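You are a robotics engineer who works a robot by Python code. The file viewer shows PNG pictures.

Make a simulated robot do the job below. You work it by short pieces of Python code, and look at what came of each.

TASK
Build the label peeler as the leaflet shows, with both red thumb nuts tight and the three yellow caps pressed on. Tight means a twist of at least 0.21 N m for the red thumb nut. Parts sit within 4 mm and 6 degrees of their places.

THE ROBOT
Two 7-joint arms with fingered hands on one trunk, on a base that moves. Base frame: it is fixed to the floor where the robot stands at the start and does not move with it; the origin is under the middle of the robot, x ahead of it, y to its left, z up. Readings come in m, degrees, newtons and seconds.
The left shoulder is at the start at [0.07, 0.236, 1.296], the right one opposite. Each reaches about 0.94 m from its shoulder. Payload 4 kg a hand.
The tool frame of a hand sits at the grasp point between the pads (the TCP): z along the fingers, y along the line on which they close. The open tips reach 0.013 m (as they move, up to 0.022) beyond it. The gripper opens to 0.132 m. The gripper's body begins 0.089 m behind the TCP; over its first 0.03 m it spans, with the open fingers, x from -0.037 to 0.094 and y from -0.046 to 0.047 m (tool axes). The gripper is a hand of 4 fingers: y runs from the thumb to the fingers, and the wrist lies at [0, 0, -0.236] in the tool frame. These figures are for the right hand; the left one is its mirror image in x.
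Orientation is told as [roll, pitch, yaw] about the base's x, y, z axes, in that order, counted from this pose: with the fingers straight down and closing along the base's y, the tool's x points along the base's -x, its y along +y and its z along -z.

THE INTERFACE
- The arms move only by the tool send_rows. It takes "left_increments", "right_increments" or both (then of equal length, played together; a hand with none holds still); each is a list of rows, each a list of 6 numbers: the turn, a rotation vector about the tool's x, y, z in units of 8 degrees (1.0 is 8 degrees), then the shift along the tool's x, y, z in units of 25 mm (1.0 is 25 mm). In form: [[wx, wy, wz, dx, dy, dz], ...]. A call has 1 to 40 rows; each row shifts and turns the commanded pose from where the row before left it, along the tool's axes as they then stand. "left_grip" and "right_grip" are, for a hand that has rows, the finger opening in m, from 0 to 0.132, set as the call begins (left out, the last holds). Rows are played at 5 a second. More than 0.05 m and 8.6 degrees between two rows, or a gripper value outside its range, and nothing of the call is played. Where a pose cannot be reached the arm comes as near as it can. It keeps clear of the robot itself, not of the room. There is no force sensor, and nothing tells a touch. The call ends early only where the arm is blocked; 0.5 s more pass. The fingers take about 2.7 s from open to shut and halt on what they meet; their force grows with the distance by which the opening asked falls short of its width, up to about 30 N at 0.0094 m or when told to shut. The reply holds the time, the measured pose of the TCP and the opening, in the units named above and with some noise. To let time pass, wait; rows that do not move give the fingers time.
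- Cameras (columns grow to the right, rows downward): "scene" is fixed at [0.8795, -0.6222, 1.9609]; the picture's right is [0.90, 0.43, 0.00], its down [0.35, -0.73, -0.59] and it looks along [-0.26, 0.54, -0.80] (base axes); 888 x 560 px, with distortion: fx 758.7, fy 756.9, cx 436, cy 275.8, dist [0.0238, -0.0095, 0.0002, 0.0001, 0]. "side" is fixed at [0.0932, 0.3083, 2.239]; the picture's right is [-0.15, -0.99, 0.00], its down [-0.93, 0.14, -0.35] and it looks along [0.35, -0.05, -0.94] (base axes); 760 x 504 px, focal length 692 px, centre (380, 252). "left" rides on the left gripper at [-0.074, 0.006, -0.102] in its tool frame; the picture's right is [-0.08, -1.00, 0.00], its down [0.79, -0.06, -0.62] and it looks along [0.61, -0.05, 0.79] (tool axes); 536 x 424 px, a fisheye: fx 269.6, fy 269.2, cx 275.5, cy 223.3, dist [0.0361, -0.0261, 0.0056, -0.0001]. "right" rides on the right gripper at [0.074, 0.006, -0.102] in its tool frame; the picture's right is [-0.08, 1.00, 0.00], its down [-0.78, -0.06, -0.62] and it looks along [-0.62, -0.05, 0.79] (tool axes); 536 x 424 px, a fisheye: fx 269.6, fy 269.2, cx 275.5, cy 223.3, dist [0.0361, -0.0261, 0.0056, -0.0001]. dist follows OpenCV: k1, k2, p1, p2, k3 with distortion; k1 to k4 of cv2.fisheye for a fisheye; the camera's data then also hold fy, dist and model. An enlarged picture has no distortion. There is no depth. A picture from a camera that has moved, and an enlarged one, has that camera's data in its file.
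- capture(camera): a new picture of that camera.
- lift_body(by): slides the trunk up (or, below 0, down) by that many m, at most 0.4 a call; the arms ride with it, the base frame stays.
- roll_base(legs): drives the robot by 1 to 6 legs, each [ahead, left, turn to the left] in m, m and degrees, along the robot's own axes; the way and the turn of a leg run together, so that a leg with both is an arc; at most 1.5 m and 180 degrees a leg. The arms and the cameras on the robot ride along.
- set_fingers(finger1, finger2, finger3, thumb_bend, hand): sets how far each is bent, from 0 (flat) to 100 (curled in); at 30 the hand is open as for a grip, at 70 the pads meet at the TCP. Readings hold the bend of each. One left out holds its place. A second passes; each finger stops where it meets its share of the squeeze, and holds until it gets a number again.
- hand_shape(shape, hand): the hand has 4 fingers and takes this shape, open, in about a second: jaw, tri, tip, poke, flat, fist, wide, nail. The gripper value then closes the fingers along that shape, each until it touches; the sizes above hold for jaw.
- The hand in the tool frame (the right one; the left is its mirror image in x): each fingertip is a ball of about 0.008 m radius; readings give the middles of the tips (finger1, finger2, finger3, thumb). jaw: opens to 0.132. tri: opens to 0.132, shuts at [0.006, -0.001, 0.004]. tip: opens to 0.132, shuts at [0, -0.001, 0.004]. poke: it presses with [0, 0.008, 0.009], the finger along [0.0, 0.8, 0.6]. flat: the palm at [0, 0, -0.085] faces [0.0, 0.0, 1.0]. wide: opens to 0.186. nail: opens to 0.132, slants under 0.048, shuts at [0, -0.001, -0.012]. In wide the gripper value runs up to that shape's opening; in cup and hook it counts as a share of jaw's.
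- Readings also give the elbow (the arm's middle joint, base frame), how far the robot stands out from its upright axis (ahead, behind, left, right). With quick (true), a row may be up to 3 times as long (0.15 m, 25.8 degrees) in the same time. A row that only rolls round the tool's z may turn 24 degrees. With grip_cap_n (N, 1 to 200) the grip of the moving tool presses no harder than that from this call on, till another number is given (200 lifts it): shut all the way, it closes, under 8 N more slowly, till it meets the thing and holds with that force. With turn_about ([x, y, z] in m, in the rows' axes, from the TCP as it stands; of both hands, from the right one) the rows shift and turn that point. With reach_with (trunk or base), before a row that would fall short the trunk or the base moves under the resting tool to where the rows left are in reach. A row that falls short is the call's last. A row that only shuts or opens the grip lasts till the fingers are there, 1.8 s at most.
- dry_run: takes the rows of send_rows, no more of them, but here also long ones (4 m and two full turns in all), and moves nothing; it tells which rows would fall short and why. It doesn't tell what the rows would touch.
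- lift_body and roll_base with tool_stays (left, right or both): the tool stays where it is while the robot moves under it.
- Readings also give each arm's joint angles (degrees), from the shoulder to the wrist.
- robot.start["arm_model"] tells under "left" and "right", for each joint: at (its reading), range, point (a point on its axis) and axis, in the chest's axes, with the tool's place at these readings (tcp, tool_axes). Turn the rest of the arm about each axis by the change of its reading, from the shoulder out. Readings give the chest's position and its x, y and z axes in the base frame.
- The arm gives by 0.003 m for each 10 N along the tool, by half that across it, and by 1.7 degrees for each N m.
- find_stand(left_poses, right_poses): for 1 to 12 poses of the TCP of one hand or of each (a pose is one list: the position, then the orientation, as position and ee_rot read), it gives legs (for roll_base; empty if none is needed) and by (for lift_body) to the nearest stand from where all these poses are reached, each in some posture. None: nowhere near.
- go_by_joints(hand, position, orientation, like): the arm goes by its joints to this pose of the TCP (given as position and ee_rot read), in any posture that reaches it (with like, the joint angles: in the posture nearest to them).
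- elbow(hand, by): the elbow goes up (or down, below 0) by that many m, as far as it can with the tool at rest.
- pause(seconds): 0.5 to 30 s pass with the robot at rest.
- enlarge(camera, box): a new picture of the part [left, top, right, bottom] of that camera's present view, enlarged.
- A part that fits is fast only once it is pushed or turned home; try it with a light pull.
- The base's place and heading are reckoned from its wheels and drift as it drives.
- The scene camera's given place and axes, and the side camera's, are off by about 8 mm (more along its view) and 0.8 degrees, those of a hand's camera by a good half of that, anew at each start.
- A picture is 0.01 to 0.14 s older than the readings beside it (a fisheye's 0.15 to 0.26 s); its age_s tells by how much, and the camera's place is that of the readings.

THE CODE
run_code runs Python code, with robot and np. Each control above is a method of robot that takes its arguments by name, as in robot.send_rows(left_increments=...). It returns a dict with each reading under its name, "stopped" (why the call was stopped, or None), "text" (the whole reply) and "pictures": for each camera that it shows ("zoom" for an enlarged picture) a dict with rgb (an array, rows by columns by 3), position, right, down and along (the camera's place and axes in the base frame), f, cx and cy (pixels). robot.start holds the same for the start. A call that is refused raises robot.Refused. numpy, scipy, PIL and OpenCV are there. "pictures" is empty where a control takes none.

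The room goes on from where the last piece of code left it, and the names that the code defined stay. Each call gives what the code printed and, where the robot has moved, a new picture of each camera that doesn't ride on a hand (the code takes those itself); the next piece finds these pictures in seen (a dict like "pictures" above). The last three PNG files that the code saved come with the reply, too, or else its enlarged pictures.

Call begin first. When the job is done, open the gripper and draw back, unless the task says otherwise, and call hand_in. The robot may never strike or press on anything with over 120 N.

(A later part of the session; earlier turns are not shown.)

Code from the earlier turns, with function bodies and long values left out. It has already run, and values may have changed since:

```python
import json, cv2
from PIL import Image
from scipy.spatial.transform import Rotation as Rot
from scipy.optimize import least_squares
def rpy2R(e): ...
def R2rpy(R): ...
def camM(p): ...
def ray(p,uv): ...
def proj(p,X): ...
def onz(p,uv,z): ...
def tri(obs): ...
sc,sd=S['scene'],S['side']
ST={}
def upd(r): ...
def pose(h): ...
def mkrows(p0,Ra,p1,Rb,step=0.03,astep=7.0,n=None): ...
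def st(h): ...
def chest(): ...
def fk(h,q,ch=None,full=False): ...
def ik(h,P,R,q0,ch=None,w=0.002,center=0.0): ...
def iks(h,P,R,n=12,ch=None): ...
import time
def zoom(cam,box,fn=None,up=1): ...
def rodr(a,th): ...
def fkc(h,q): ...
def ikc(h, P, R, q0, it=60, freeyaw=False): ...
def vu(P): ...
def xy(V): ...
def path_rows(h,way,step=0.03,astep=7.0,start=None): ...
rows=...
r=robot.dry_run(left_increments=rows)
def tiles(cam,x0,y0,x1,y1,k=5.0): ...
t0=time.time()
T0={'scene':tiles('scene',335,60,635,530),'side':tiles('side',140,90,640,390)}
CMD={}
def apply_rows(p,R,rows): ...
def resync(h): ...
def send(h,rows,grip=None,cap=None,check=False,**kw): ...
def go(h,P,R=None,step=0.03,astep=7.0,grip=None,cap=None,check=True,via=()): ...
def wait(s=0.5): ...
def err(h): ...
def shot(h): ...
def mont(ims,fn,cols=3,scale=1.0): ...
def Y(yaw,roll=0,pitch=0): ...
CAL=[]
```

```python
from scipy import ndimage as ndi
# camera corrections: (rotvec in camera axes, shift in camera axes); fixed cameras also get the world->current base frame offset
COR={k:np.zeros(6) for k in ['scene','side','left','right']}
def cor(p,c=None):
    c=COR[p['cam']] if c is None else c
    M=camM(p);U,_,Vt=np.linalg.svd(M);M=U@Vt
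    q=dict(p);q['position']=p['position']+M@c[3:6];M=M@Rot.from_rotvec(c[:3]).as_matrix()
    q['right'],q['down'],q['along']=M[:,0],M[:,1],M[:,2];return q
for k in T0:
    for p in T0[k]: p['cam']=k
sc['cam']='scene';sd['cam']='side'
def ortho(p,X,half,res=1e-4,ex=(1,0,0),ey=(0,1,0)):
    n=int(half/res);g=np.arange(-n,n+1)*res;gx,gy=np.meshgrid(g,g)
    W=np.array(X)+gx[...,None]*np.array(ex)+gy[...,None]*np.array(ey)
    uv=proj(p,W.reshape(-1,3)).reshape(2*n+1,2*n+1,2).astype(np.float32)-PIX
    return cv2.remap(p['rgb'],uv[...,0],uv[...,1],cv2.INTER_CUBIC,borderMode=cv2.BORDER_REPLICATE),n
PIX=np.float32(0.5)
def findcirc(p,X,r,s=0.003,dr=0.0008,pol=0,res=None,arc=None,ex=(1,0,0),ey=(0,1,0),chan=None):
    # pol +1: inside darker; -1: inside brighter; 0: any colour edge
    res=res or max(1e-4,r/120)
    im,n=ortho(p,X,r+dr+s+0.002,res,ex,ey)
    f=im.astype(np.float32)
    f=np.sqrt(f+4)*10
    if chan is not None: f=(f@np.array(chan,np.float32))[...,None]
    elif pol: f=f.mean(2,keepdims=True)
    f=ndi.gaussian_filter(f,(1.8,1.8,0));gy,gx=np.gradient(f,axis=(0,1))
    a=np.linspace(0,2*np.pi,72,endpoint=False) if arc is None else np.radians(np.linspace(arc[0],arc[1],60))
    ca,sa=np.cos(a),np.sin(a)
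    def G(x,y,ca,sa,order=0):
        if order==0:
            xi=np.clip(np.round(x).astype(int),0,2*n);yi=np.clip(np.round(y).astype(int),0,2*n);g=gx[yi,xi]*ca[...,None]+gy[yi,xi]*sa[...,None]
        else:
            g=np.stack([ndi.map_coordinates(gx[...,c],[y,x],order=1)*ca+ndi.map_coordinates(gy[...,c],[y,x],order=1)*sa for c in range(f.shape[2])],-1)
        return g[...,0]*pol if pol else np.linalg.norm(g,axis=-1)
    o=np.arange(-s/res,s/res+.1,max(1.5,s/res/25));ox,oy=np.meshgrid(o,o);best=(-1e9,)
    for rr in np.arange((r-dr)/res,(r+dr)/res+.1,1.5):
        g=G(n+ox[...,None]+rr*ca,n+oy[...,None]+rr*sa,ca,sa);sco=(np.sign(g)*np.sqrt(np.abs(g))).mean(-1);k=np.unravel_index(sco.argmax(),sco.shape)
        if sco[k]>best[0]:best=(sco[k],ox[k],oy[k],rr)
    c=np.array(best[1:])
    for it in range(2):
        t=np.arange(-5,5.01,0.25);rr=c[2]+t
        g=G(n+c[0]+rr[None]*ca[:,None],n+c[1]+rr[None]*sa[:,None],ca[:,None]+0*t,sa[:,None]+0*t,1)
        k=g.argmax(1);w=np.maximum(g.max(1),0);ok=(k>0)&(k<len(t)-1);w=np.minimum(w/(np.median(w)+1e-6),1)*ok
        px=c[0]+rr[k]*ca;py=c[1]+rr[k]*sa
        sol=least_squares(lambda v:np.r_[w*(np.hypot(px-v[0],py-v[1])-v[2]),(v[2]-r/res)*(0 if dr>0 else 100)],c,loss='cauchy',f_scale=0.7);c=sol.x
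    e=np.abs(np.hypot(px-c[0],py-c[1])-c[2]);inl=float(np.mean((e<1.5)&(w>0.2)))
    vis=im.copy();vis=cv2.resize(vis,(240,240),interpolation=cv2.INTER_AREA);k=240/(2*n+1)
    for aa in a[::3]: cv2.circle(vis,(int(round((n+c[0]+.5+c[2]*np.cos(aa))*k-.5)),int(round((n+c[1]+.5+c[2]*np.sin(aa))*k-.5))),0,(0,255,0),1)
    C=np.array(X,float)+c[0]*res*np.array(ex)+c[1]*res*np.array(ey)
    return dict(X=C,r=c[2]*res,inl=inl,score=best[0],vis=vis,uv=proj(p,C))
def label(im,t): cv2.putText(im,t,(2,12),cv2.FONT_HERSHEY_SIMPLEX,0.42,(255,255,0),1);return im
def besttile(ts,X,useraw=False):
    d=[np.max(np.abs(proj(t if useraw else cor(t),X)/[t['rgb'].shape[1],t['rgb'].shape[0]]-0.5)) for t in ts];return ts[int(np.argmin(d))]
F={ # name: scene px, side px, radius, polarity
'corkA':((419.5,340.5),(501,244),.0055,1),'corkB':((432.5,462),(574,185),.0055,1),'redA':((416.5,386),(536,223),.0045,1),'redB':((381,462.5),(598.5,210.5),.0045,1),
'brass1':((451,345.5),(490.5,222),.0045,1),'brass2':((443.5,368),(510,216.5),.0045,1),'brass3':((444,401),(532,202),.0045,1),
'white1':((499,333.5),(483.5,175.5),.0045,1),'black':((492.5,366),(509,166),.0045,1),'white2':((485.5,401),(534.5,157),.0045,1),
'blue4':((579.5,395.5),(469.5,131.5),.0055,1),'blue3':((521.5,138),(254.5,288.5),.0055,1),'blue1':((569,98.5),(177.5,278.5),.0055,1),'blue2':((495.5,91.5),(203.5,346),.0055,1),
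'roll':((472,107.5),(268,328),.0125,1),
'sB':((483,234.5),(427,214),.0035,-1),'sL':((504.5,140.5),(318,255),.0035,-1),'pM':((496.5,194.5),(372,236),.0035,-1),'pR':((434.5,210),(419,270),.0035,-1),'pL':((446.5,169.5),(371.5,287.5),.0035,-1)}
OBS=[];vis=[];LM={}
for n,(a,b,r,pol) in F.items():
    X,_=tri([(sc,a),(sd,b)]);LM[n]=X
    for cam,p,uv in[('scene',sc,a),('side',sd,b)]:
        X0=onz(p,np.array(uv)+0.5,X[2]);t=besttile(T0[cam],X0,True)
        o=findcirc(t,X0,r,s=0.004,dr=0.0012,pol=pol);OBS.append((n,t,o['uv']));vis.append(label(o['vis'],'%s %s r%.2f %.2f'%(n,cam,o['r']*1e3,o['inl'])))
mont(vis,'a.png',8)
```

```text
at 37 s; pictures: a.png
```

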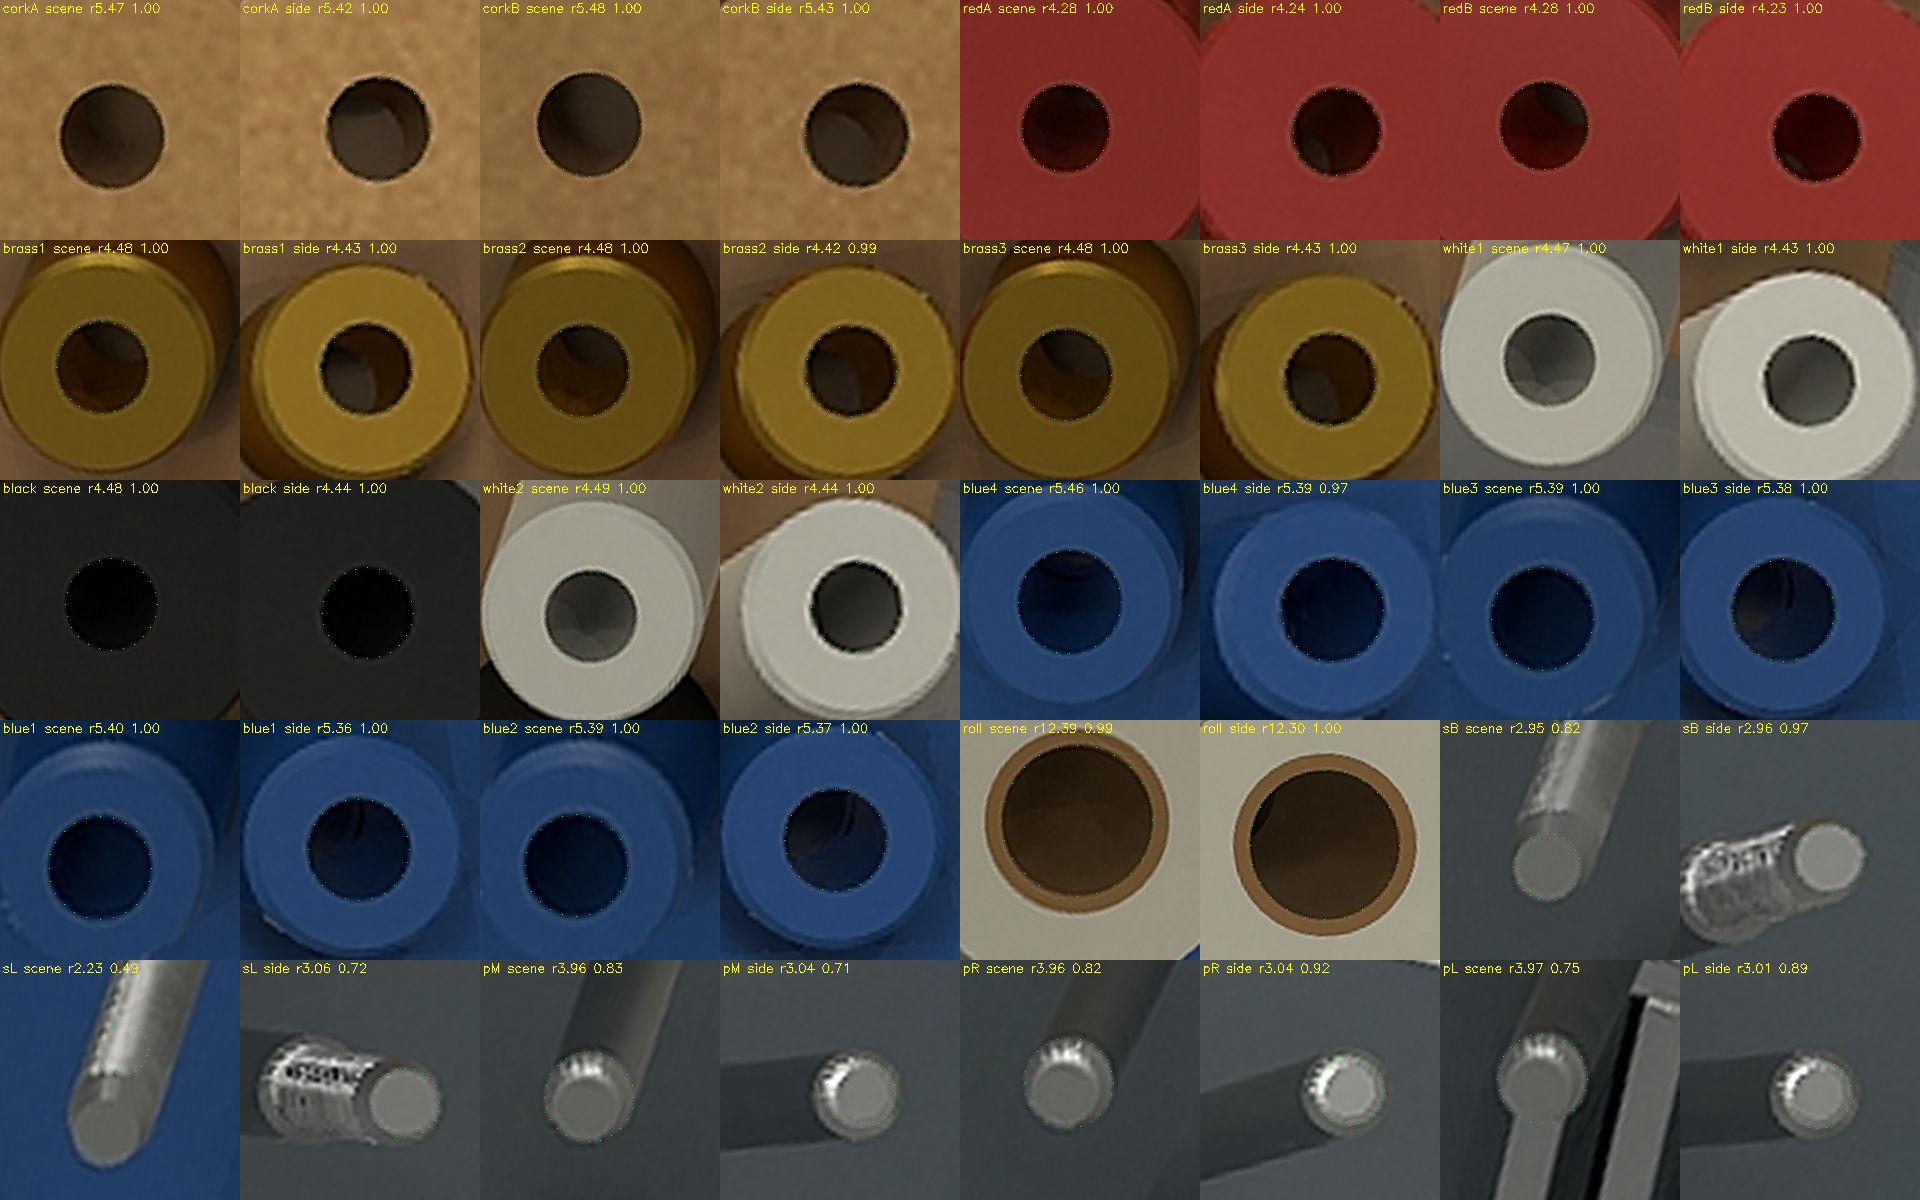

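```python
def hzoom(h,X,half_m=None,half_px=45,raw=None):
    raw=raw or shot(h);pc=cor(raw);uv=proj(pc,X)
    if half_m: half_px=max(45,half_m/np.linalg.norm(np.array(X)-pc['position'])*270)
    b=[uv[0]-half_px,uv[1]-half_px,uv[0]+half_px,uv[1]+half_px]
    b=[max(b[0],0),max(b[1],0),min(b[2],536),min(b[3],424)]
    z=zoom(h,b);z['cam']=h;z['tcp']=raw['tcp'];return z
def fzoom(cam,X,k=6.0):
    p=cor(sc if cam=='scene' else sd);uv=proj(p,X);W,H=(888,560) if cam=='scene' else (760,504);w,h=W/k/2,H/k/2
    z=zoom(cam,[uv[0]-w,uv[1]-h,uv[0]+w,uv[1]+h]);z['cam']=cam;return z
RAD={n:F[n][2] for n in F};RAD['redA']=RAD['redB']=0.0043
def visible(raw,X):
    uv=proj(cor(raw),X);d=np.array(X)-raw['position'];d/=np.linalg.norm(d)
    if d@raw['along']<0.62 or not(30<uv[0]<506 and 25<uv[1]<400) or -d[2]<0.55: return False
    if raw['cam']=='left': uv=np.array([551-uv[0],uv[1]])
    if 85<uv[0]<175 and uv[1]>200: return False
    if 380<uv[0]<505 and uv[1]>140: return False
    return True
HV=[]
def calview(h,names):
    wait(0.5);raw=shot(h);out=[]
    for n in names:
        if visible(raw,LM[n]): out.append((n,hzoom(h,LM[n],raw=raw)))
    HV.append((raw,out));print(err(h),[o[0] for o in out])
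names=['corkA','corkB','redA','redB','brass1','brass3','white1','white2','blue4','blue3','roll','blue2','blue1']
t0=time.time()
calview('right',names)
go('right',xy((0.58,-0.22,1.03)),Y(90),via=[(xy((0.58,-0.1,1.07)),Y(110))]);calview('right',names)
go('right',xy((0.56,-0.26,1.02)),Y(0));calview('right',names)
print(time.time()-t0)
vis=[]
for raw,out in HV:
    for n,z in out:
        o=findcirc(cor(z),LM[n],RAD[n],s=0.014,dr=0.0005,pol=1,res=1.5e-4);vis.append(label(o['vis'],'%s r%.2f %.2f'%(n,o['r']*1e3,o['inl'])))
mont(vis,'a.png',7);mont([o[1] for o in HV[-1][1][:6]],'b.png',3)
```

```text
(array([-0.1153,  0.8059,  2.2   ]), array([-0.1819, -0.3562, -0.1   ])) ['roll', 'blue1']
(array([-1.2239, -2.0102,  2.    ]), array([-0.0225,  0.0974, -0.    ])) ['corkA', 'redA', 'brass1', 'brass3', 'white2', 'blue4']
(array([-0.5345, -0.3364,  3.    ]), array([-0.2174,  0.0524,  0.0002])) ['corkA', 'corkB', 'redA', 'redB', 'brass3', 'white2', 'blue4']
22.971877336502075
at 48 s; pictures: scene, side, a.png, b.png
```

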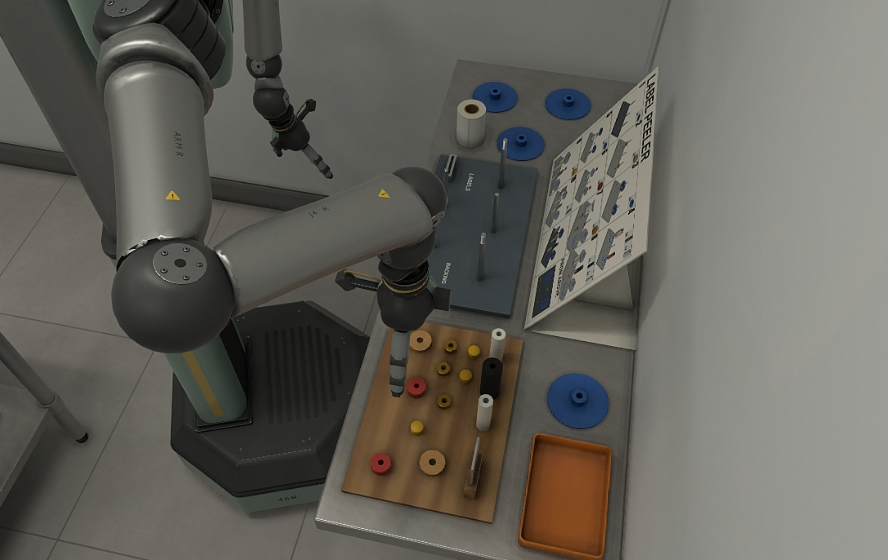

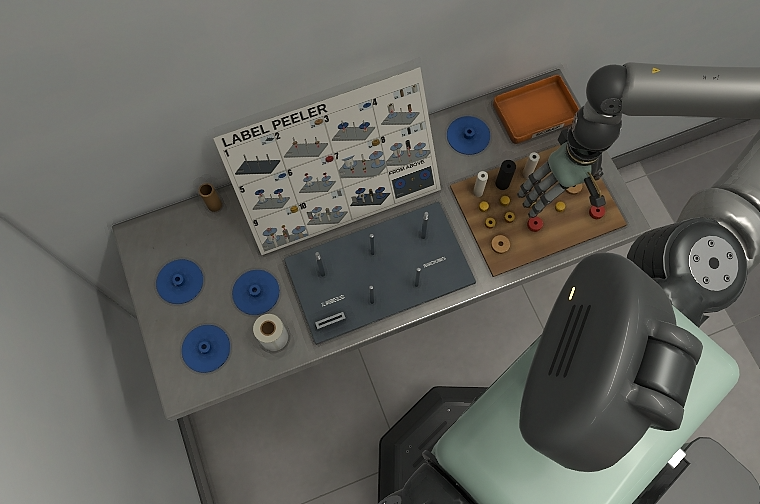

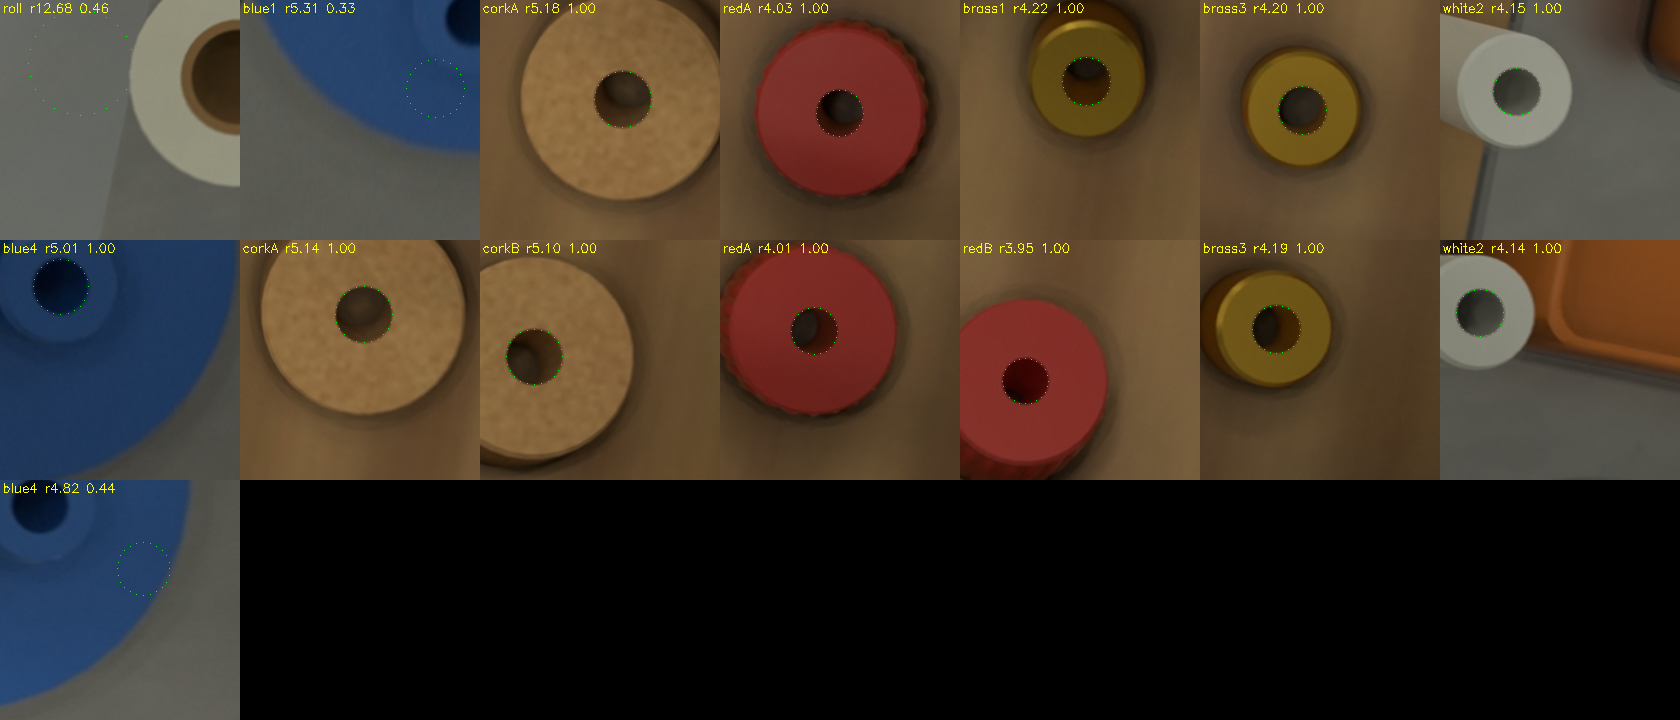

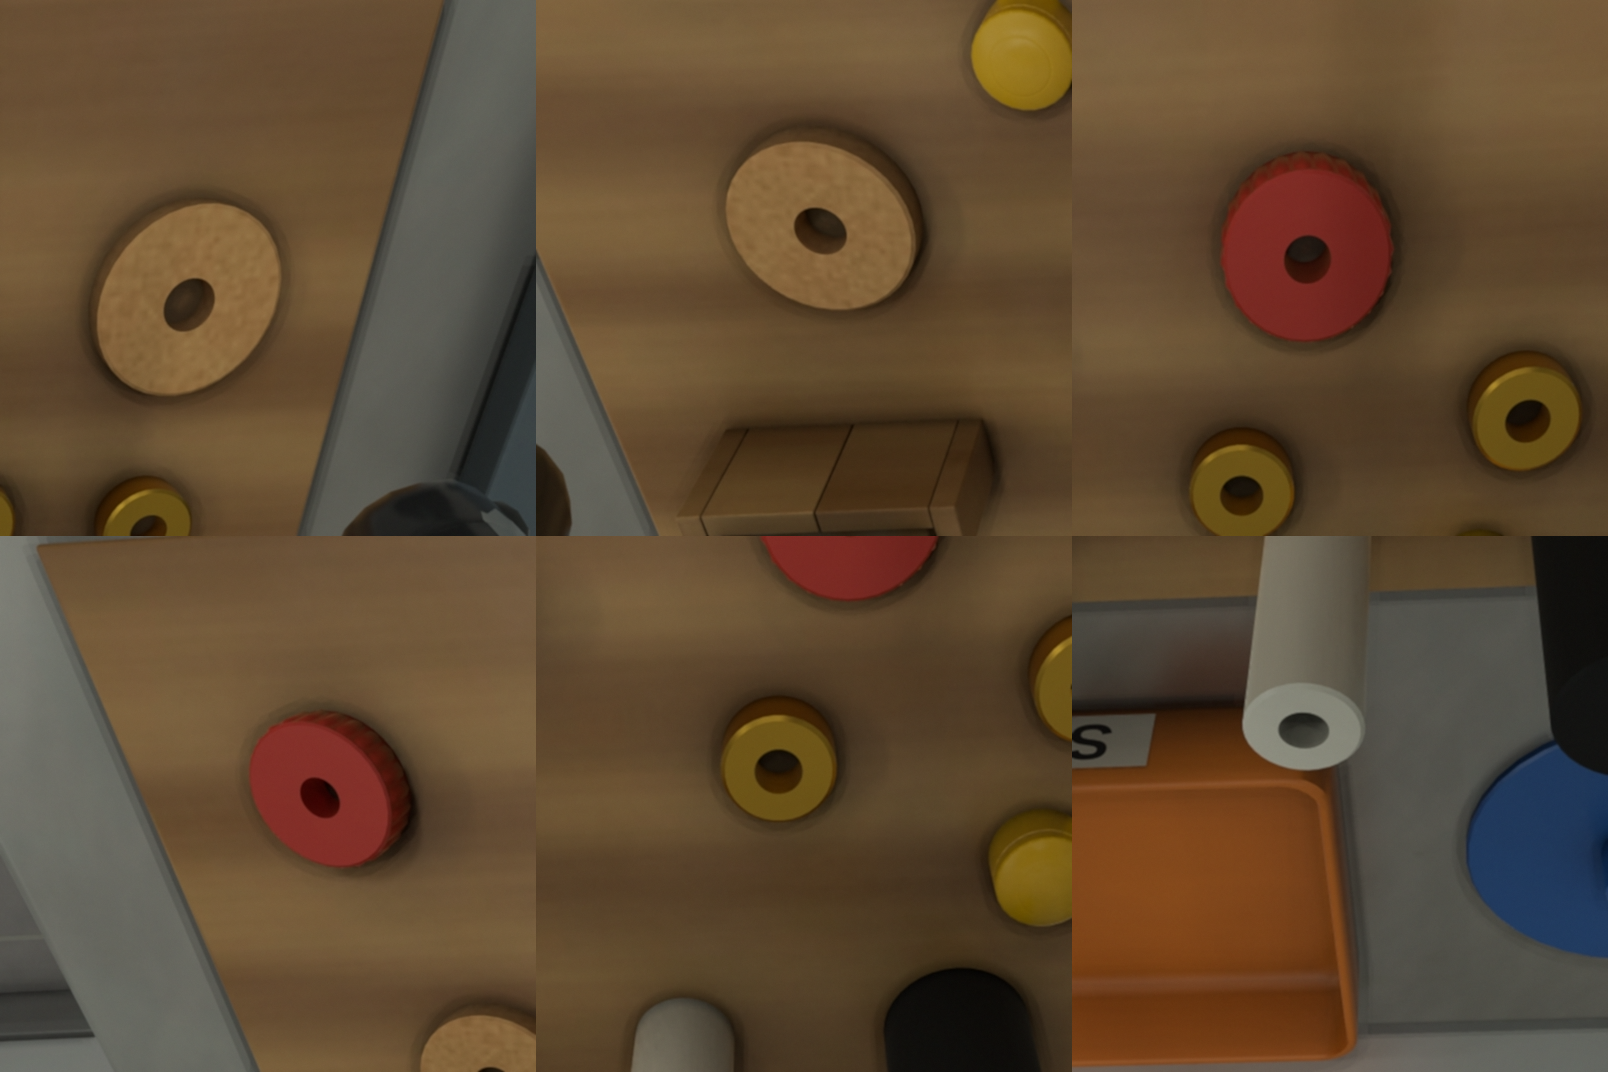

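```python
FO=[o for o in OBS if o[0] not in('sB','sL','pM','pR','pL')]
def measure_hv(HV,s=0.014):
    HO=[];vis=[]
    for i,(raw,out) in enumerate(HV):
        for n,z in out:
            o=findcirc(cor(z),LM[n],RAD[n],s=s,dr=0.0005,pol=1,res=1.5e-4 if s>0.005 else None);vis.append(label(o['vis'],'%d %s r%.2f %.2f'%(i,n,o['r']*1e3,o['inl'])))
            if o['inl']>0.9: z['view']=i;HO.append((n,z,o['uv']))
    return HO,vis
def BA(obs,cams,verbose=True):
    ns=sorted({o[0] for o in obs});x0=np.r_[np.concatenate([COR[c] for c in cams]),np.concatenate([LM[n] for n in ns])]
    def res(x):
        cs={c:x[6*i:6*i+6] for i,c in enumerate(cams)};L={n:x[6*len(cams)+3*i:6*len(cams)+3*i+3] for i,n in enumerate(ns)};r=[]
        for n,p,uv in obs:
            q=cor(p,cs.get(p['cam']));d=(L[n]-q['position'])@q['along']
            r.append((proj(q,L[n])-uv)/p['f']*d*1000/(0.15 if p['cam'] in('scene','side') else 0.25))
        pr=[np.r_[cs[c][:3]/np.radians(3 if c in('scene','side') else .5),cs[c][3:]/(0.03 if c in('scene','side') else .005)] for c in cams]
        return np.r_[np.concatenate(r),np.concatenate(pr)]
    s=least_squares(res,x0,x_scale=1e-3,loss='soft_l1',f_scale=2);x=s.x
    sig=np.sqrt(np.diag(np.linalg.inv(s.jac.T@s.jac)))
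    for i,c in enumerate(cams): COR[c]=x[6*i:6*i+6];print(c,np.degrees(COR[c][:3]),COR[c][3:]*1e3,'+-',np.degrees(sig[6*i:6*i+3]),sig[6*i+3:6*i+6]*1e3)
    for i,n in enumerate(ns): LM[n]=x[6*len(cams)+3*i:6*len(cams)+3*i+3]
    R=s.fun[:2*len(obs)].reshape(-1,2)
    for c in cams:
        k=[i for i,o in enumerate(obs) if o[1]['cam']==c];print(c,'rms mm',np.sqrt((R[k]**2).mean())*(0.15 if c in('scene','side') else 0.25),len(k))
    if verbose:
        for n in ns: print(n,LM[n],vu(LM[n])[:2])
    return R
HO,vis=measure_hv(HV)
R_=BA(FO+HO,['scene','side','right'],False)
for V,R in [((0.60,-0.33,0.99),Y(-30)),((0.62,-0.25,1.0),Y(45,0,-20)),((0.60,-0.20,1.02),Y(170)),((0.58,-0.24,1.02),Y(130,0,20)),((0.55,-0.18,0.97),Y(10,-15,0))]:
    via=[]
    if np.degrees(Rot.from_matrix(CMD['right'][1].T@R).magnitude())>100: via=[((CMD['right'][0]+xy(V))/2+[0,0,0.03],Y(90))]
    go('right',xy(V),R,via=via);calview('right',names)
HO,vis=measure_hv(HV,0.006)
R_=BA(FO+HO,['scene','side','right']);mont(vis,'a.png',9,0.8)
for o,r in zip(HO,R_[len(FO):]): print(o[1]['view'],o[0],np.round(r*.25,2),end='; ')
```

```text
scene [0.1944 1.0292 1.25  ] [-15.6511  12.1668  -3.2002] +- [0.2053 0.3171 0.399 ] [ 6.0369  5.237  17.7972]
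side [-0.5736 -0.3591  1.4202] [  9.2612  -9.2865 -11.4118] +- [0.2416 0.2253 0.4488] [ 8.9424  7.8883 21.5914]
right [ 0.1665  0.1091 -0.0924] [ 1.9516 -2.3702 -1.5051] +- [0.1873 0.3245 0.3925] [1.0769 3.46   3.9661]
scene rms mm 0.00908364965513444 15
side rms mm 0.016707513269953036 15
right rms mm 0.09503504004538325 12
(array([ 0.0441, -1.1285,  2.6   ]), array([-0.0293, -0.0956, -0.1   ])) ['corkB', 'redA', 'redB', 'brass3', 'white2']
(array([-0.7472,  0.0229,  1.3   ]), array([-0.0848,  0.0531, -0.1   ])) ['corkA', 'redA', 'brass1', 'brass3', 'white1', 'white2', 'blue4']
(array([-1.4122,  0.2034,  2.    ]), array([-0.3048,  0.0842,  0.0003])) ['corkA', 'corkB', 'redA', 'brass1', 'brass3', 'white1']
(array([-1.9229,  0.1772,  0.9   ]), array([-0.1352, -0.0236,  0.1657])) ['corkA', 'corkB', 'redA', 'redB', 'brass1', 'brass3', 'white1', 'white2', 'blue4']
(array([ 0.2053, -1.1365,  3.    ]), array([-0.1842, -0.078 , -0.1   ])) ['corkA', 'corkB', 'redA', 'redB', 'brass1', 'brass3']
scene [-0.343   1.0272  1.3141] [-15.0018   4.9077   5.4293] +- [0.0681 0.0844 0.0646] [1.9336 1.5884 1.3015]
side [-0.3615  0.0488  1.2971] [-1.2134 -0.9425 -0.7706] +- [0.0919 0.1011 0.0561] [2.6603 2.4125 1.7966]
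right [ 0.474  -0.0534 -0.225 ] [ 3.3752 -5.0072  4.8287] +- [0.064  0.0576 0.0551] [0.2866 0.3571 0.231 ]
scene rms mm 0.042985630596626585 15
side rms mm 0.03892948088621507 15
right rms mm 0.48008312723471647 46
black [ 0.7134 -0.0649  0.9249] [ 0.6805 -0.2237]
blue1 [0.6117 0.6644 0.8487] [0.7455 0.5097]
blue2 [0.4571 0.6214 0.8485] [0.5852 0.5026]
blue3 [0.5598 0.5063 0.8491] [0.6594 0.3673]
blue4 [ 0.85   -0.0182  0.8509] [ 0.8241 -0.2089]
brass1 [ 0.6233 -0.0154  0.8505] [ 0.6039 -0.1552]
brass2 [ 0.629  -0.0598  0.8507] [ 0.5994 -0.1998]
brass3 [ 0.654  -0.1145  0.8509] [ 0.6115 -0.2587]
corkA [ 0.5713 -0.0262  0.8495] [ 0.5508 -0.1541]
corkB [ 0.6791 -0.2163  0.8499] [ 0.613  -0.3635]
redA [ 0.6034 -0.1103  0.8547] [ 0.5631 -0.2432]
redB [ 0.6083 -0.2504  0.8551] [ 0.5364 -0.3808]
roll [0.4561 0.4799 0.9111] [0.5524 0.365 ]
white1 [ 0.7014 -0.0061  0.9248] [ 0.682  -0.1638]
white2 [ 0.7255 -0.1237  0.9249] [ 0.6791 -0.2838]
0 roll [-0.16  0.07]; 1 corkA [-0.91 -0.41]; 1 redA [-0.72 -0.3 ]; 1 brass1 [-0.77 -0.52]; 1 brass3 [-0.54 -0.28]; 1 white2 [-0.27 -0.16]; 1 blue4 [-0.22 -0.72]; 2 corkA [-0.27 -0.31]; 2 corkB [-0.51  0.15]; 2 redA [-0.42 -0.05]; 2 redB [-0.7   0.11]; 2 brass3 [-0.39 -0.02]; 2 white2 [-0.19  0.18]; 2 blue4 [0.08 0.36]; 3 corkB [-0.45 -0.03]; 3 redA [-0.03 -0.69]; 3 redB [-0.87 -0.46]; 3 brass3 [-0.03 -0.39]; 3 white2 [0.16 0.12]; 4 corkA [ 0.3  -0.05]; 4 redA [0.34 0.09]; 4 brass1 [ 0.41 -0.06]; 4 brass3 [0.48 0.05]; 4 white1 [ 0.41 -0.06]; 4 white2 [ 0.69 -0.02]; 4 blue4 [ 0.69 -0.07]; 5 corkA [0.01 1.12]; 5 corkB [0.07 1.34]; 5 redA [0.09 1.22]; 5 brass1 [0.12 1.03]; 5 white1 [-0.07  0.83]; 6 corkA [-0.05 -0.58]; 6 corkB [-0.29 -0.16]; 6 redA [-0.21 -0.52]; 6 redB [-0.24 -0.18]; 6 brass1 [ 0.07 -0.6 ]; 6 brass3 [-0.07 -0.25]; 6 white1 [ 0.06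 -0.49]; 6 white2 [-0.03  0.09]; 6 blue4 [ 0.47 -0.04]; 7 corkA [0.56 0.47]; 7 corkB [0.9  0.49]; 7 redA [0.69 0.5 ]; 7 redB [0.86 0.57]; 7 brass1 [0.58 0.38]; 7 brass3 [0.65 0.49];
at 67 s; pictures: scene, side, a.png
```

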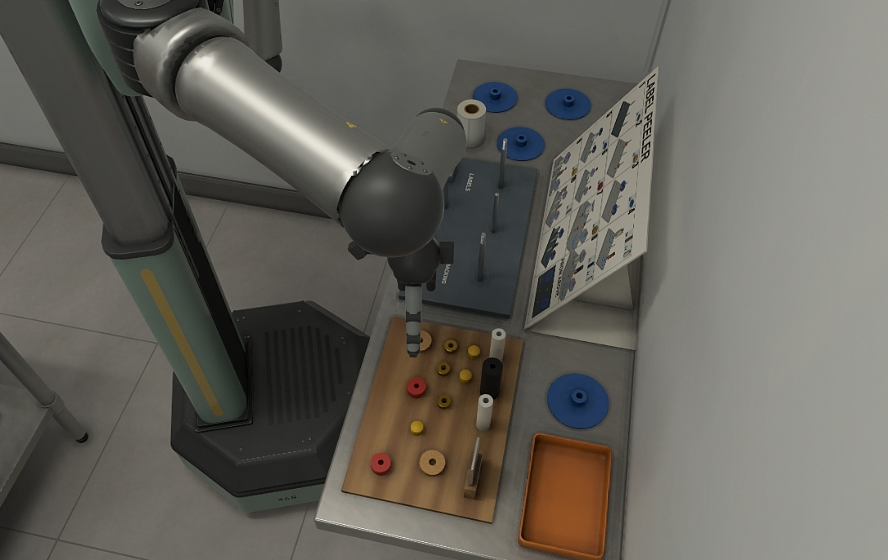

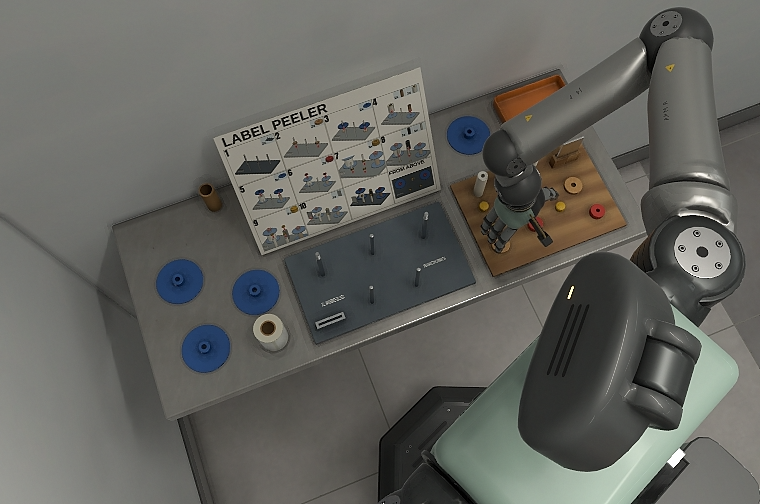

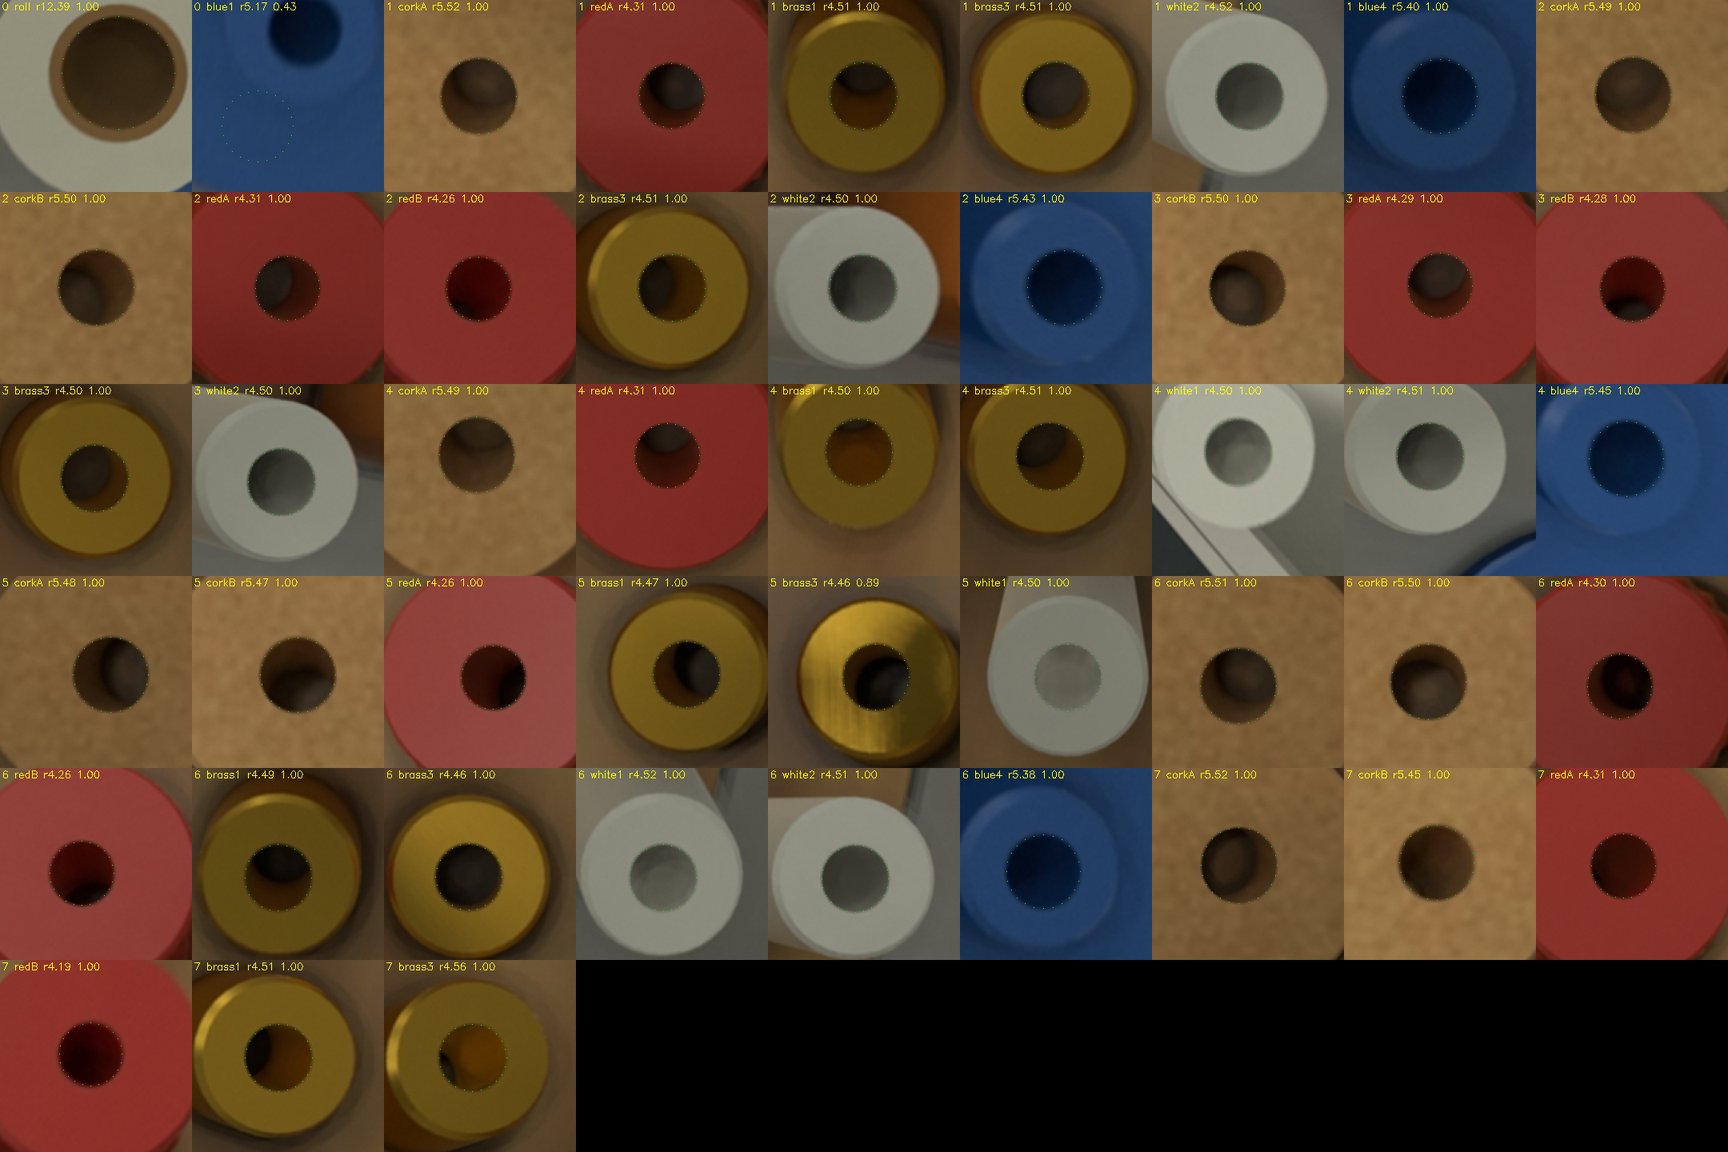

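```python
def shifted(q,e):
    # e: world rotvec about the TCP, world shift
    R=Rot.from_rotvec(e[:3]).as_matrix();t=q['tcp'][0];o=dict(q)
    o['position']=t+R@(q['position']-t)+e[3:]
    for k in('right','down','along'):o[k]=R@q[k]
    return o
GROUPS=[['blue1','blue2','blue3','blue4'],['corkA','corkB'],['redA','redB'],['brass1','brass2','brass3'],['white1','white2','black']]
def BA2(obs,cams):
    ns=sorted({o[0] for o in obs});vs=sorted({o[1]['view'] for o in obs if 'view' in o[1]})
    a=6*len(cams);b=a+3*len(ns)
    x0=np.r_[np.concatenate([COR[c] for c in cams]),np.concatenate([LM[n] for n in ns]),np.zeros(6*len(vs))]
    def res(x):
        cs={c:x[6*i:6*i+6] for i,c in enumerate(cams)};L={n:x[a+3*i:a+3*i+3] for i,n in enumerate(ns)};E={v:x[b+6*i:b+6*i+6] for i,v in enumerate(vs)};r=[]
        for n,p,uv in obs:
            q=cor(p,cs.get(p['cam']))
            if 'view' in p:q=shifted(q,E[p['view']])
            d=(L[n]-q['position'])@q['along'];r.append((proj(q,L[n])-uv)/p['f']*d*1000/0.05)
        pr=[np.r_[cs[c][:3]/np.radians(3 if c in('scene','side') else .5),cs[c][3:]/(0.03 if c in('scene','side') else .005)] for c in cams]
        pe=[np.r_[e[:3]/np.radians(0.15),e[3:]/0.0007] for e in E.values()]
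        g=[(L[n][2]-L[G[0]][2])/1e-4 for G in GROUPS for n in G[1:]]
        return np.r_[np.concatenate(r),np.concatenate(pr),np.concatenate(pe),g]
    s=least_squares(res,x0,x_scale=1e-3,loss='soft_l1',f_scale=2,max_nfev=25);x=s.x
    sig=np.sqrt(np.diag(np.linalg.inv(s.jac.T@s.jac)))
    for i,c in enumerate(cams): COR[c]=x[6*i:6*i+6];print(c,np.degrees(COR[c][:3]),COR[c][3:]*1e3,'+-',np.degrees(sig[6*i:6*i+3]),sig[6*i+3:6*i+6]*1e3)
    for i,n in enumerate(ns): LM[n]=x[a+3*i:a+3*i+3];print(n,LM[n],vu(LM[n])[:2])
    for i,v in enumerate(vs): print(v,np.degrees(x[b+6*i:b+6*i+3]),x[b+6*i+3:b+6*i+6]*1e3)
    R=s.fun[:2*len(obs)].reshape(-1,2)
    for c in cams:
        k=[i for i,o in enumerate(obs) if o[1]['cam']==c];print(c,'rms mm',np.sqrt((R[k]**2).mean())*0.05,len(k))
BA2(FO+HO,['scene','side','right'])
def vplane(p,X):
    d=np.array(X)-p['position'];d[2]=0;d/=np.linalg.norm(d);return np.array([d[1],-d[0],0]),d
for n in ['sB','sL','pM','pR','pL']:
    X,e=tri([(cor(sc),np.array(F[n][0])+.5),(cor(sd),np.array(F[n][1])+.5)]);LM[n]=X;print(n,X,vu(X),e)
ims=[]
for n in ['sB','sL','pM','pR','pL']:
    for cam in['scene','side']:
        X=LM[n]-[0,0,0.055];t=cor(besttile(T0[cam],X));ex,d=vplane(t,X)
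        im,k=ortho(t,X,0.09,2e-4,ex,(0,0,-1));ims.append(im[:,k-80:k+80])
mont(ims,'a.png',10)
```

```text
scene [-0.1656  1.01    1.3346] [-14.5826   8.8388   6.564 ] +- [0.0159 0.0958 0.1229] [1.804 1.064 3.85 ]
side [-0.4267 -0.0157  1.3535] [ 1.0925 -3.3399  0.9102] +- [0.043  0.0614 0.1417] [1.8656 1.4791 4.7043]
right [ 0.4099 -0.0062 -0.1565] [ 2.9396 -4.9723  4.7538] +- [0.0623 0.1129 0.1323] [0.3921 0.9427 1.2663]
black [ 0.7135 -0.0653  0.9253] [ 0.6805 -0.2241]
blue1 [0.6119 0.6627 0.8513] [0.7453 0.5081]
blue2 [0.4576 0.6199 0.8513] [0.5853 0.5011]
blue3 [0.5601 0.505  0.8514] [0.6594 0.3661]
blue4 [ 0.8497 -0.0186  0.8513] [ 0.8237 -0.2093]
brass1 [ 0.6234 -0.0156  0.8513] [ 0.6039 -0.1555]
brass2 [ 0.6291 -0.06    0.8513] [ 0.5995 -0.2   ]
brass3 [ 0.6541 -0.1145  0.8513] [ 0.6116 -0.2587]
corkA [ 0.5715 -0.0265  0.8503] [ 0.5509 -0.1544]
corkB [ 0.679  -0.2163  0.8503] [ 0.6129 -0.3635]
redA [ 0.6035 -0.1104  0.8553] [ 0.5632 -0.2433]
redB [ 0.6084 -0.2503  0.8553] [ 0.5365 -0.3807]
roll [0.4567 0.4787 0.9133] [0.5527 0.3637]
white1 [ 0.7013 -0.0066  0.9253] [ 0.6819 -0.1642]
white2 [ 0.7256 -0.124   0.9252] [ 0.6791 -0.284 ]
0 [0.0555 0.0474 0.024 ] [-0.1896  0.0984  0.2405]
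1 [-0.0563  0.0206 -0.0665] [ 0.8313 -0.0911 -0.8145]
2 [-0.0495  0.0407  0.0808] [-0.0649 -0.2904  0.3441]
3 [ 0.0335  0.0231 -0.0235] [-0.6747 -0.0164  1.0137]
4 [-0.0432  0.0335  0.0093] [-0.2691  0.4689 -0.2635]
5 [-0.0049  0.1117 -0.0317] [-0.4032 -0.3049  0.5301]
6 [-0.0119 -0.0189  0.0306] [ 0.4871 -0.4077 -0.7773]
7 [ 0.0061 -0.0105 -0.0066] [ 0.3526  0.5904 -0.2436]
scene rms mm 0.01094771684272291 15
side rms mm 0.00874813410594059 15
right rms mm 0.019519242733502386 46
sB [0.6157 0.1327 0.9746] [ 0.6298 -0.0092  0.9746] [np.float64(0.0012), np.float64(0.0012)]
sL [0.5685 0.3579 0.9727] [0.6345 0.2209 0.9727] [np.float64(0.0013), np.float64(0.0013)]
pM [0.5976 0.2466 0.9507] [0.6378 0.1059 0.9507] [np.float64(0.001), np.float64(0.001)]
pR [0.5114 0.1683 0.9509] [0.5362 0.0489 0.9509] [np.float64(0.0016), np.float64(0.0016)]
pL [0.4921 0.266  0.9515] [0.5393 0.1485 0.9515] [np.float64(0.0016), np.float64(0.0016)]
at 67 s; pictures: a.png
```

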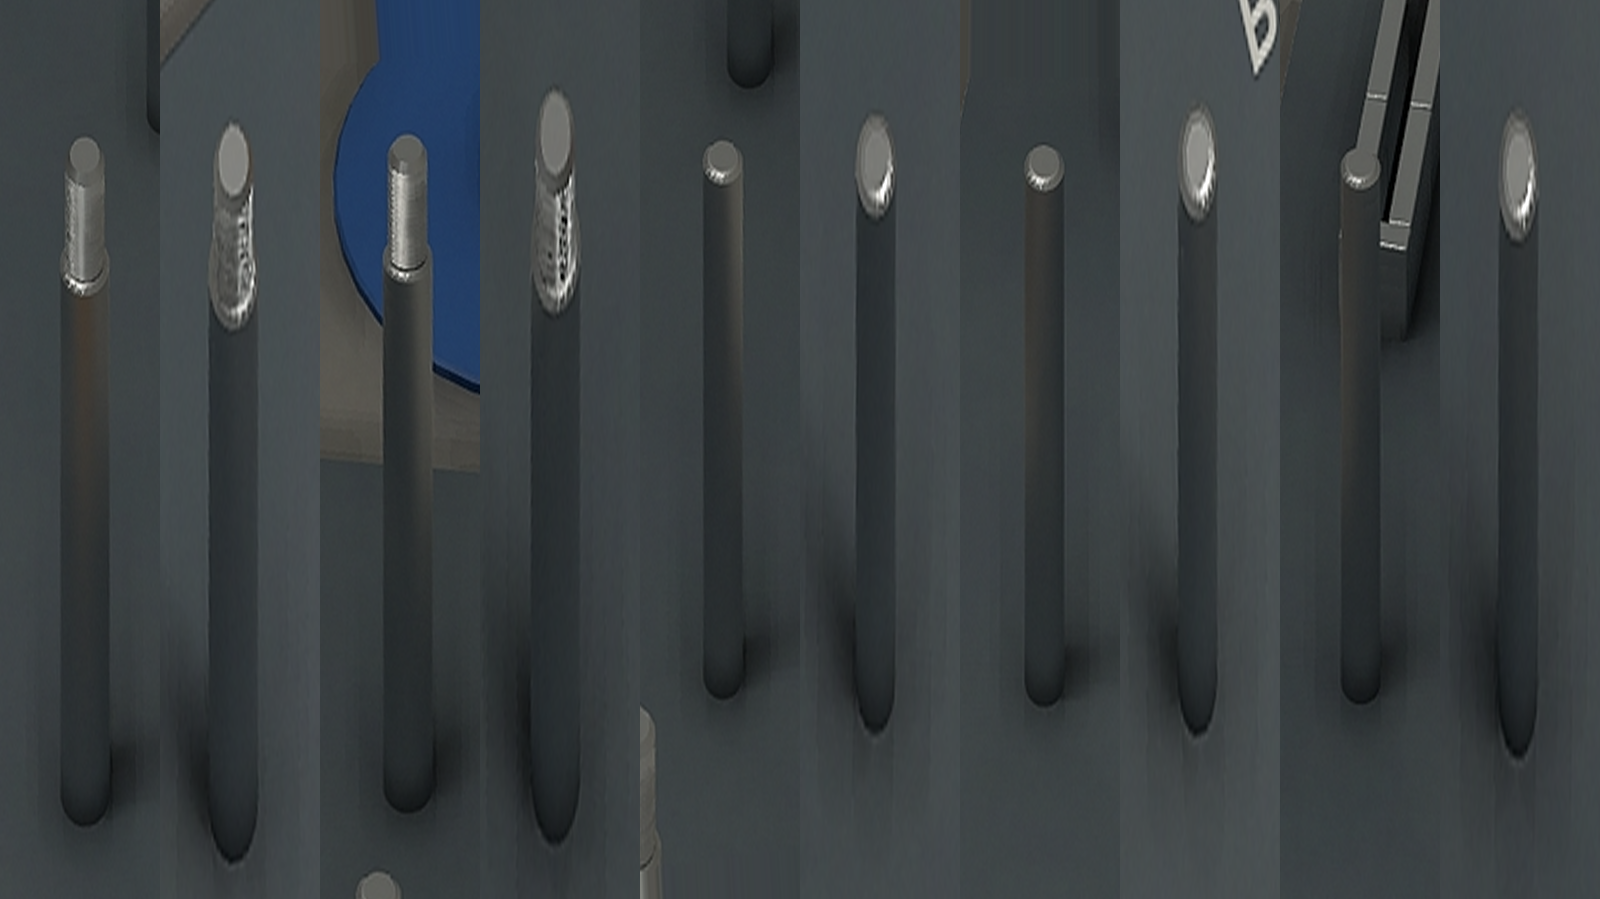

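```python
def cyl_lat(p,X,r,z0,z1,s=0.003,dr=0.0004,nseg=1,res=1e-4):
    # lateral offset of a vertical cylinder from its two silhouette edges, in nseg bands
    ex,d=vplane(p,X);n=int((r+s+dr+0.002)/res);g=np.arange(-n,n+1)*res;zs=np.arange(z1,z0,-res*2)
    W=np.array([X[0],X[1],0])+g[None,:,None]*ex+zs[:,None,None]*np.array([0,0,1.])
    uv=proj(p,W.reshape(-1,3)).reshape(len(zs),-1,2).astype(np.float32)-PIX
    im=cv2.remap(p['rgb'],uv[...,0],uv[...,1],cv2.INTER_CUBIC,borderMode=cv2.BORDER_REPLICATE)
    D=np.hypot(*(np.array(X)-p['position'])[:2]);ra=r/np.sqrt(1-(r/D)**2)
    f=np.sqrt(im.astype(np.float32)+4)*10;out=[];vis=im.copy()
    for band in np.array_split(np.arange(len(zs)),nseg):
        gr=np.linalg.norm(ndi.gaussian_filter(f[band],(3,1.2,0),order=(0,1,0)),axis=2);pr=np.sqrt(gr).mean(0)
        cs=np.arange(-s,s,1e-5);best=(-1,)
        for rr in np.arange(ra-dr,ra+dr+1e-6,2.5e-5):
            sco=np.interp(cs-rr,g,pr)*np.interp(cs+rr,g,pr);k=sco.argmax()
            if sco[k]>best[0]:best=(sco[k],cs[k],rr)
        out.append((zs[band].mean(),best[1],best[2]*r/ra))
        for sg in(-1,1): vis[band[::6],int(round(n+(best[1]+sg*best[2])/res))]=(0,255,0)
    return ex,np.array(out),vis
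def axis2(ms,X):
    A=np.array([m[0][:2] for m in ms]);b=np.array([m[1] for m in ms]);return np.r_[X[:2]+np.linalg.lstsq(A,b,rcond=None)[0],X[2]]
vis=[]
for n in ['sB','sL','pM','pR','pL']:
    r=0.005 if n[0]=='s' else 0.004
    for it in range(2):
        ms=[]
        for cam in['scene','side']:
            t=cor(besttile(T0[cam],LM[n]-[0,0,.055]));ex,o,v=cyl_lat(t,LM[n],r,0.86,0.94,nseg=3);ms.append((ex,np.median(o[:,1])))
            if it: print(n,cam,np.round(o[:,1]*1e3,2),np.round(o[:,2]*1e3,2))
        LM[n]=axis2(ms,LM[n])
    t=cor(besttile(T0['side'],LM[n]))
    o=findcirc(t,LM[n]+[0,0,0.001],0.0029 if n[0]=='s' else 0.0026,s=0.003,dr=0.0002,pol=-1);vis.append(label(o['vis'],'%s %.2f'%(n,o['r']*1e3)))
    d=ray(t,o['uv']);tt=(LM[n]-t['position'])[:2]@d[:2]/(d[:2]@d[:2]);LM[n][2]=(t['position']+tt*d)[2];print(n,LM[n],vu(LM[n]))
for n,zz,hf in [('sB',0.847,.02),('pM',0.847,.02),('white2',0.841,.02),('corkA',0.8503,.03),('redA',0.8553,.025),('brass3',.8513,.02),('blue4',.838,.06),('roll',0.9133,.035)]:
    for cam in['scene','side']:
        X=np.r_[LM[n][:2],zz];t=cor(besttile(T0[cam],X));ex,d=vplane(t,X);im,k=ortho(t,X,hf,hf/150,ex,-d)
        im=im.copy()
        for rr in np.arange(5,hf*1e3,5): 
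            for aa in range(0,360,15): cv2.circle(im,(int(round(k+rr/hf/1e3*150*np.cos(np.radians(aa)))),int(round(k+rr/hf/1e3*150*np.sin(np.radians(aa))))),0,(0,255,0))
        vis.append(label(im,'%s %s z%.4f'%(n,cam,zz)))
mont(vis,'a.png',6)
```

```text
sB scene [-0.05  0.    0.  ] [4.85 4.9  4.9 ]
sB side [0. 0. 0.] [4.9 4.9 4.9]
sB [0.6162 0.134  0.9772] [ 0.6306 -0.0081  0.9772]
sL scene [-0.05  0.    0.  ] [4.95 4.9  4.9 ]
sL side [ 0.    0.   -0.05] [4.9  4.9  4.95]
sL [0.5698 0.3591 0.9775] [0.6359 0.2217 0.9775]
pM scene [0.05 0.   0.  ] [3.95 3.9  3.9 ]
pM side [0.05 0.   0.  ] [3.95 3.9  4.  ]
pM [0.5979 0.2476 0.9526] [0.6382 0.1067 0.9526]
pR scene [-0.05  0.   -0.05] [3.95 3.9  3.95]
pR side [0.05 0.   0.  ] [3.95 3.9  3.9 ]
pR [0.5121 0.1687 0.9524] [0.5369 0.0491 0.9524]
pL scene [-0.25  0.    0.  ] [4.15 3.9  3.9 ]
pL side [ 0.   -0.05  0.05] [3.9  3.95 3.95]
pL [0.4919 0.2665 0.9522] [0.5393 0.149  0.9522]
at 67 s; pictures: a.png
```

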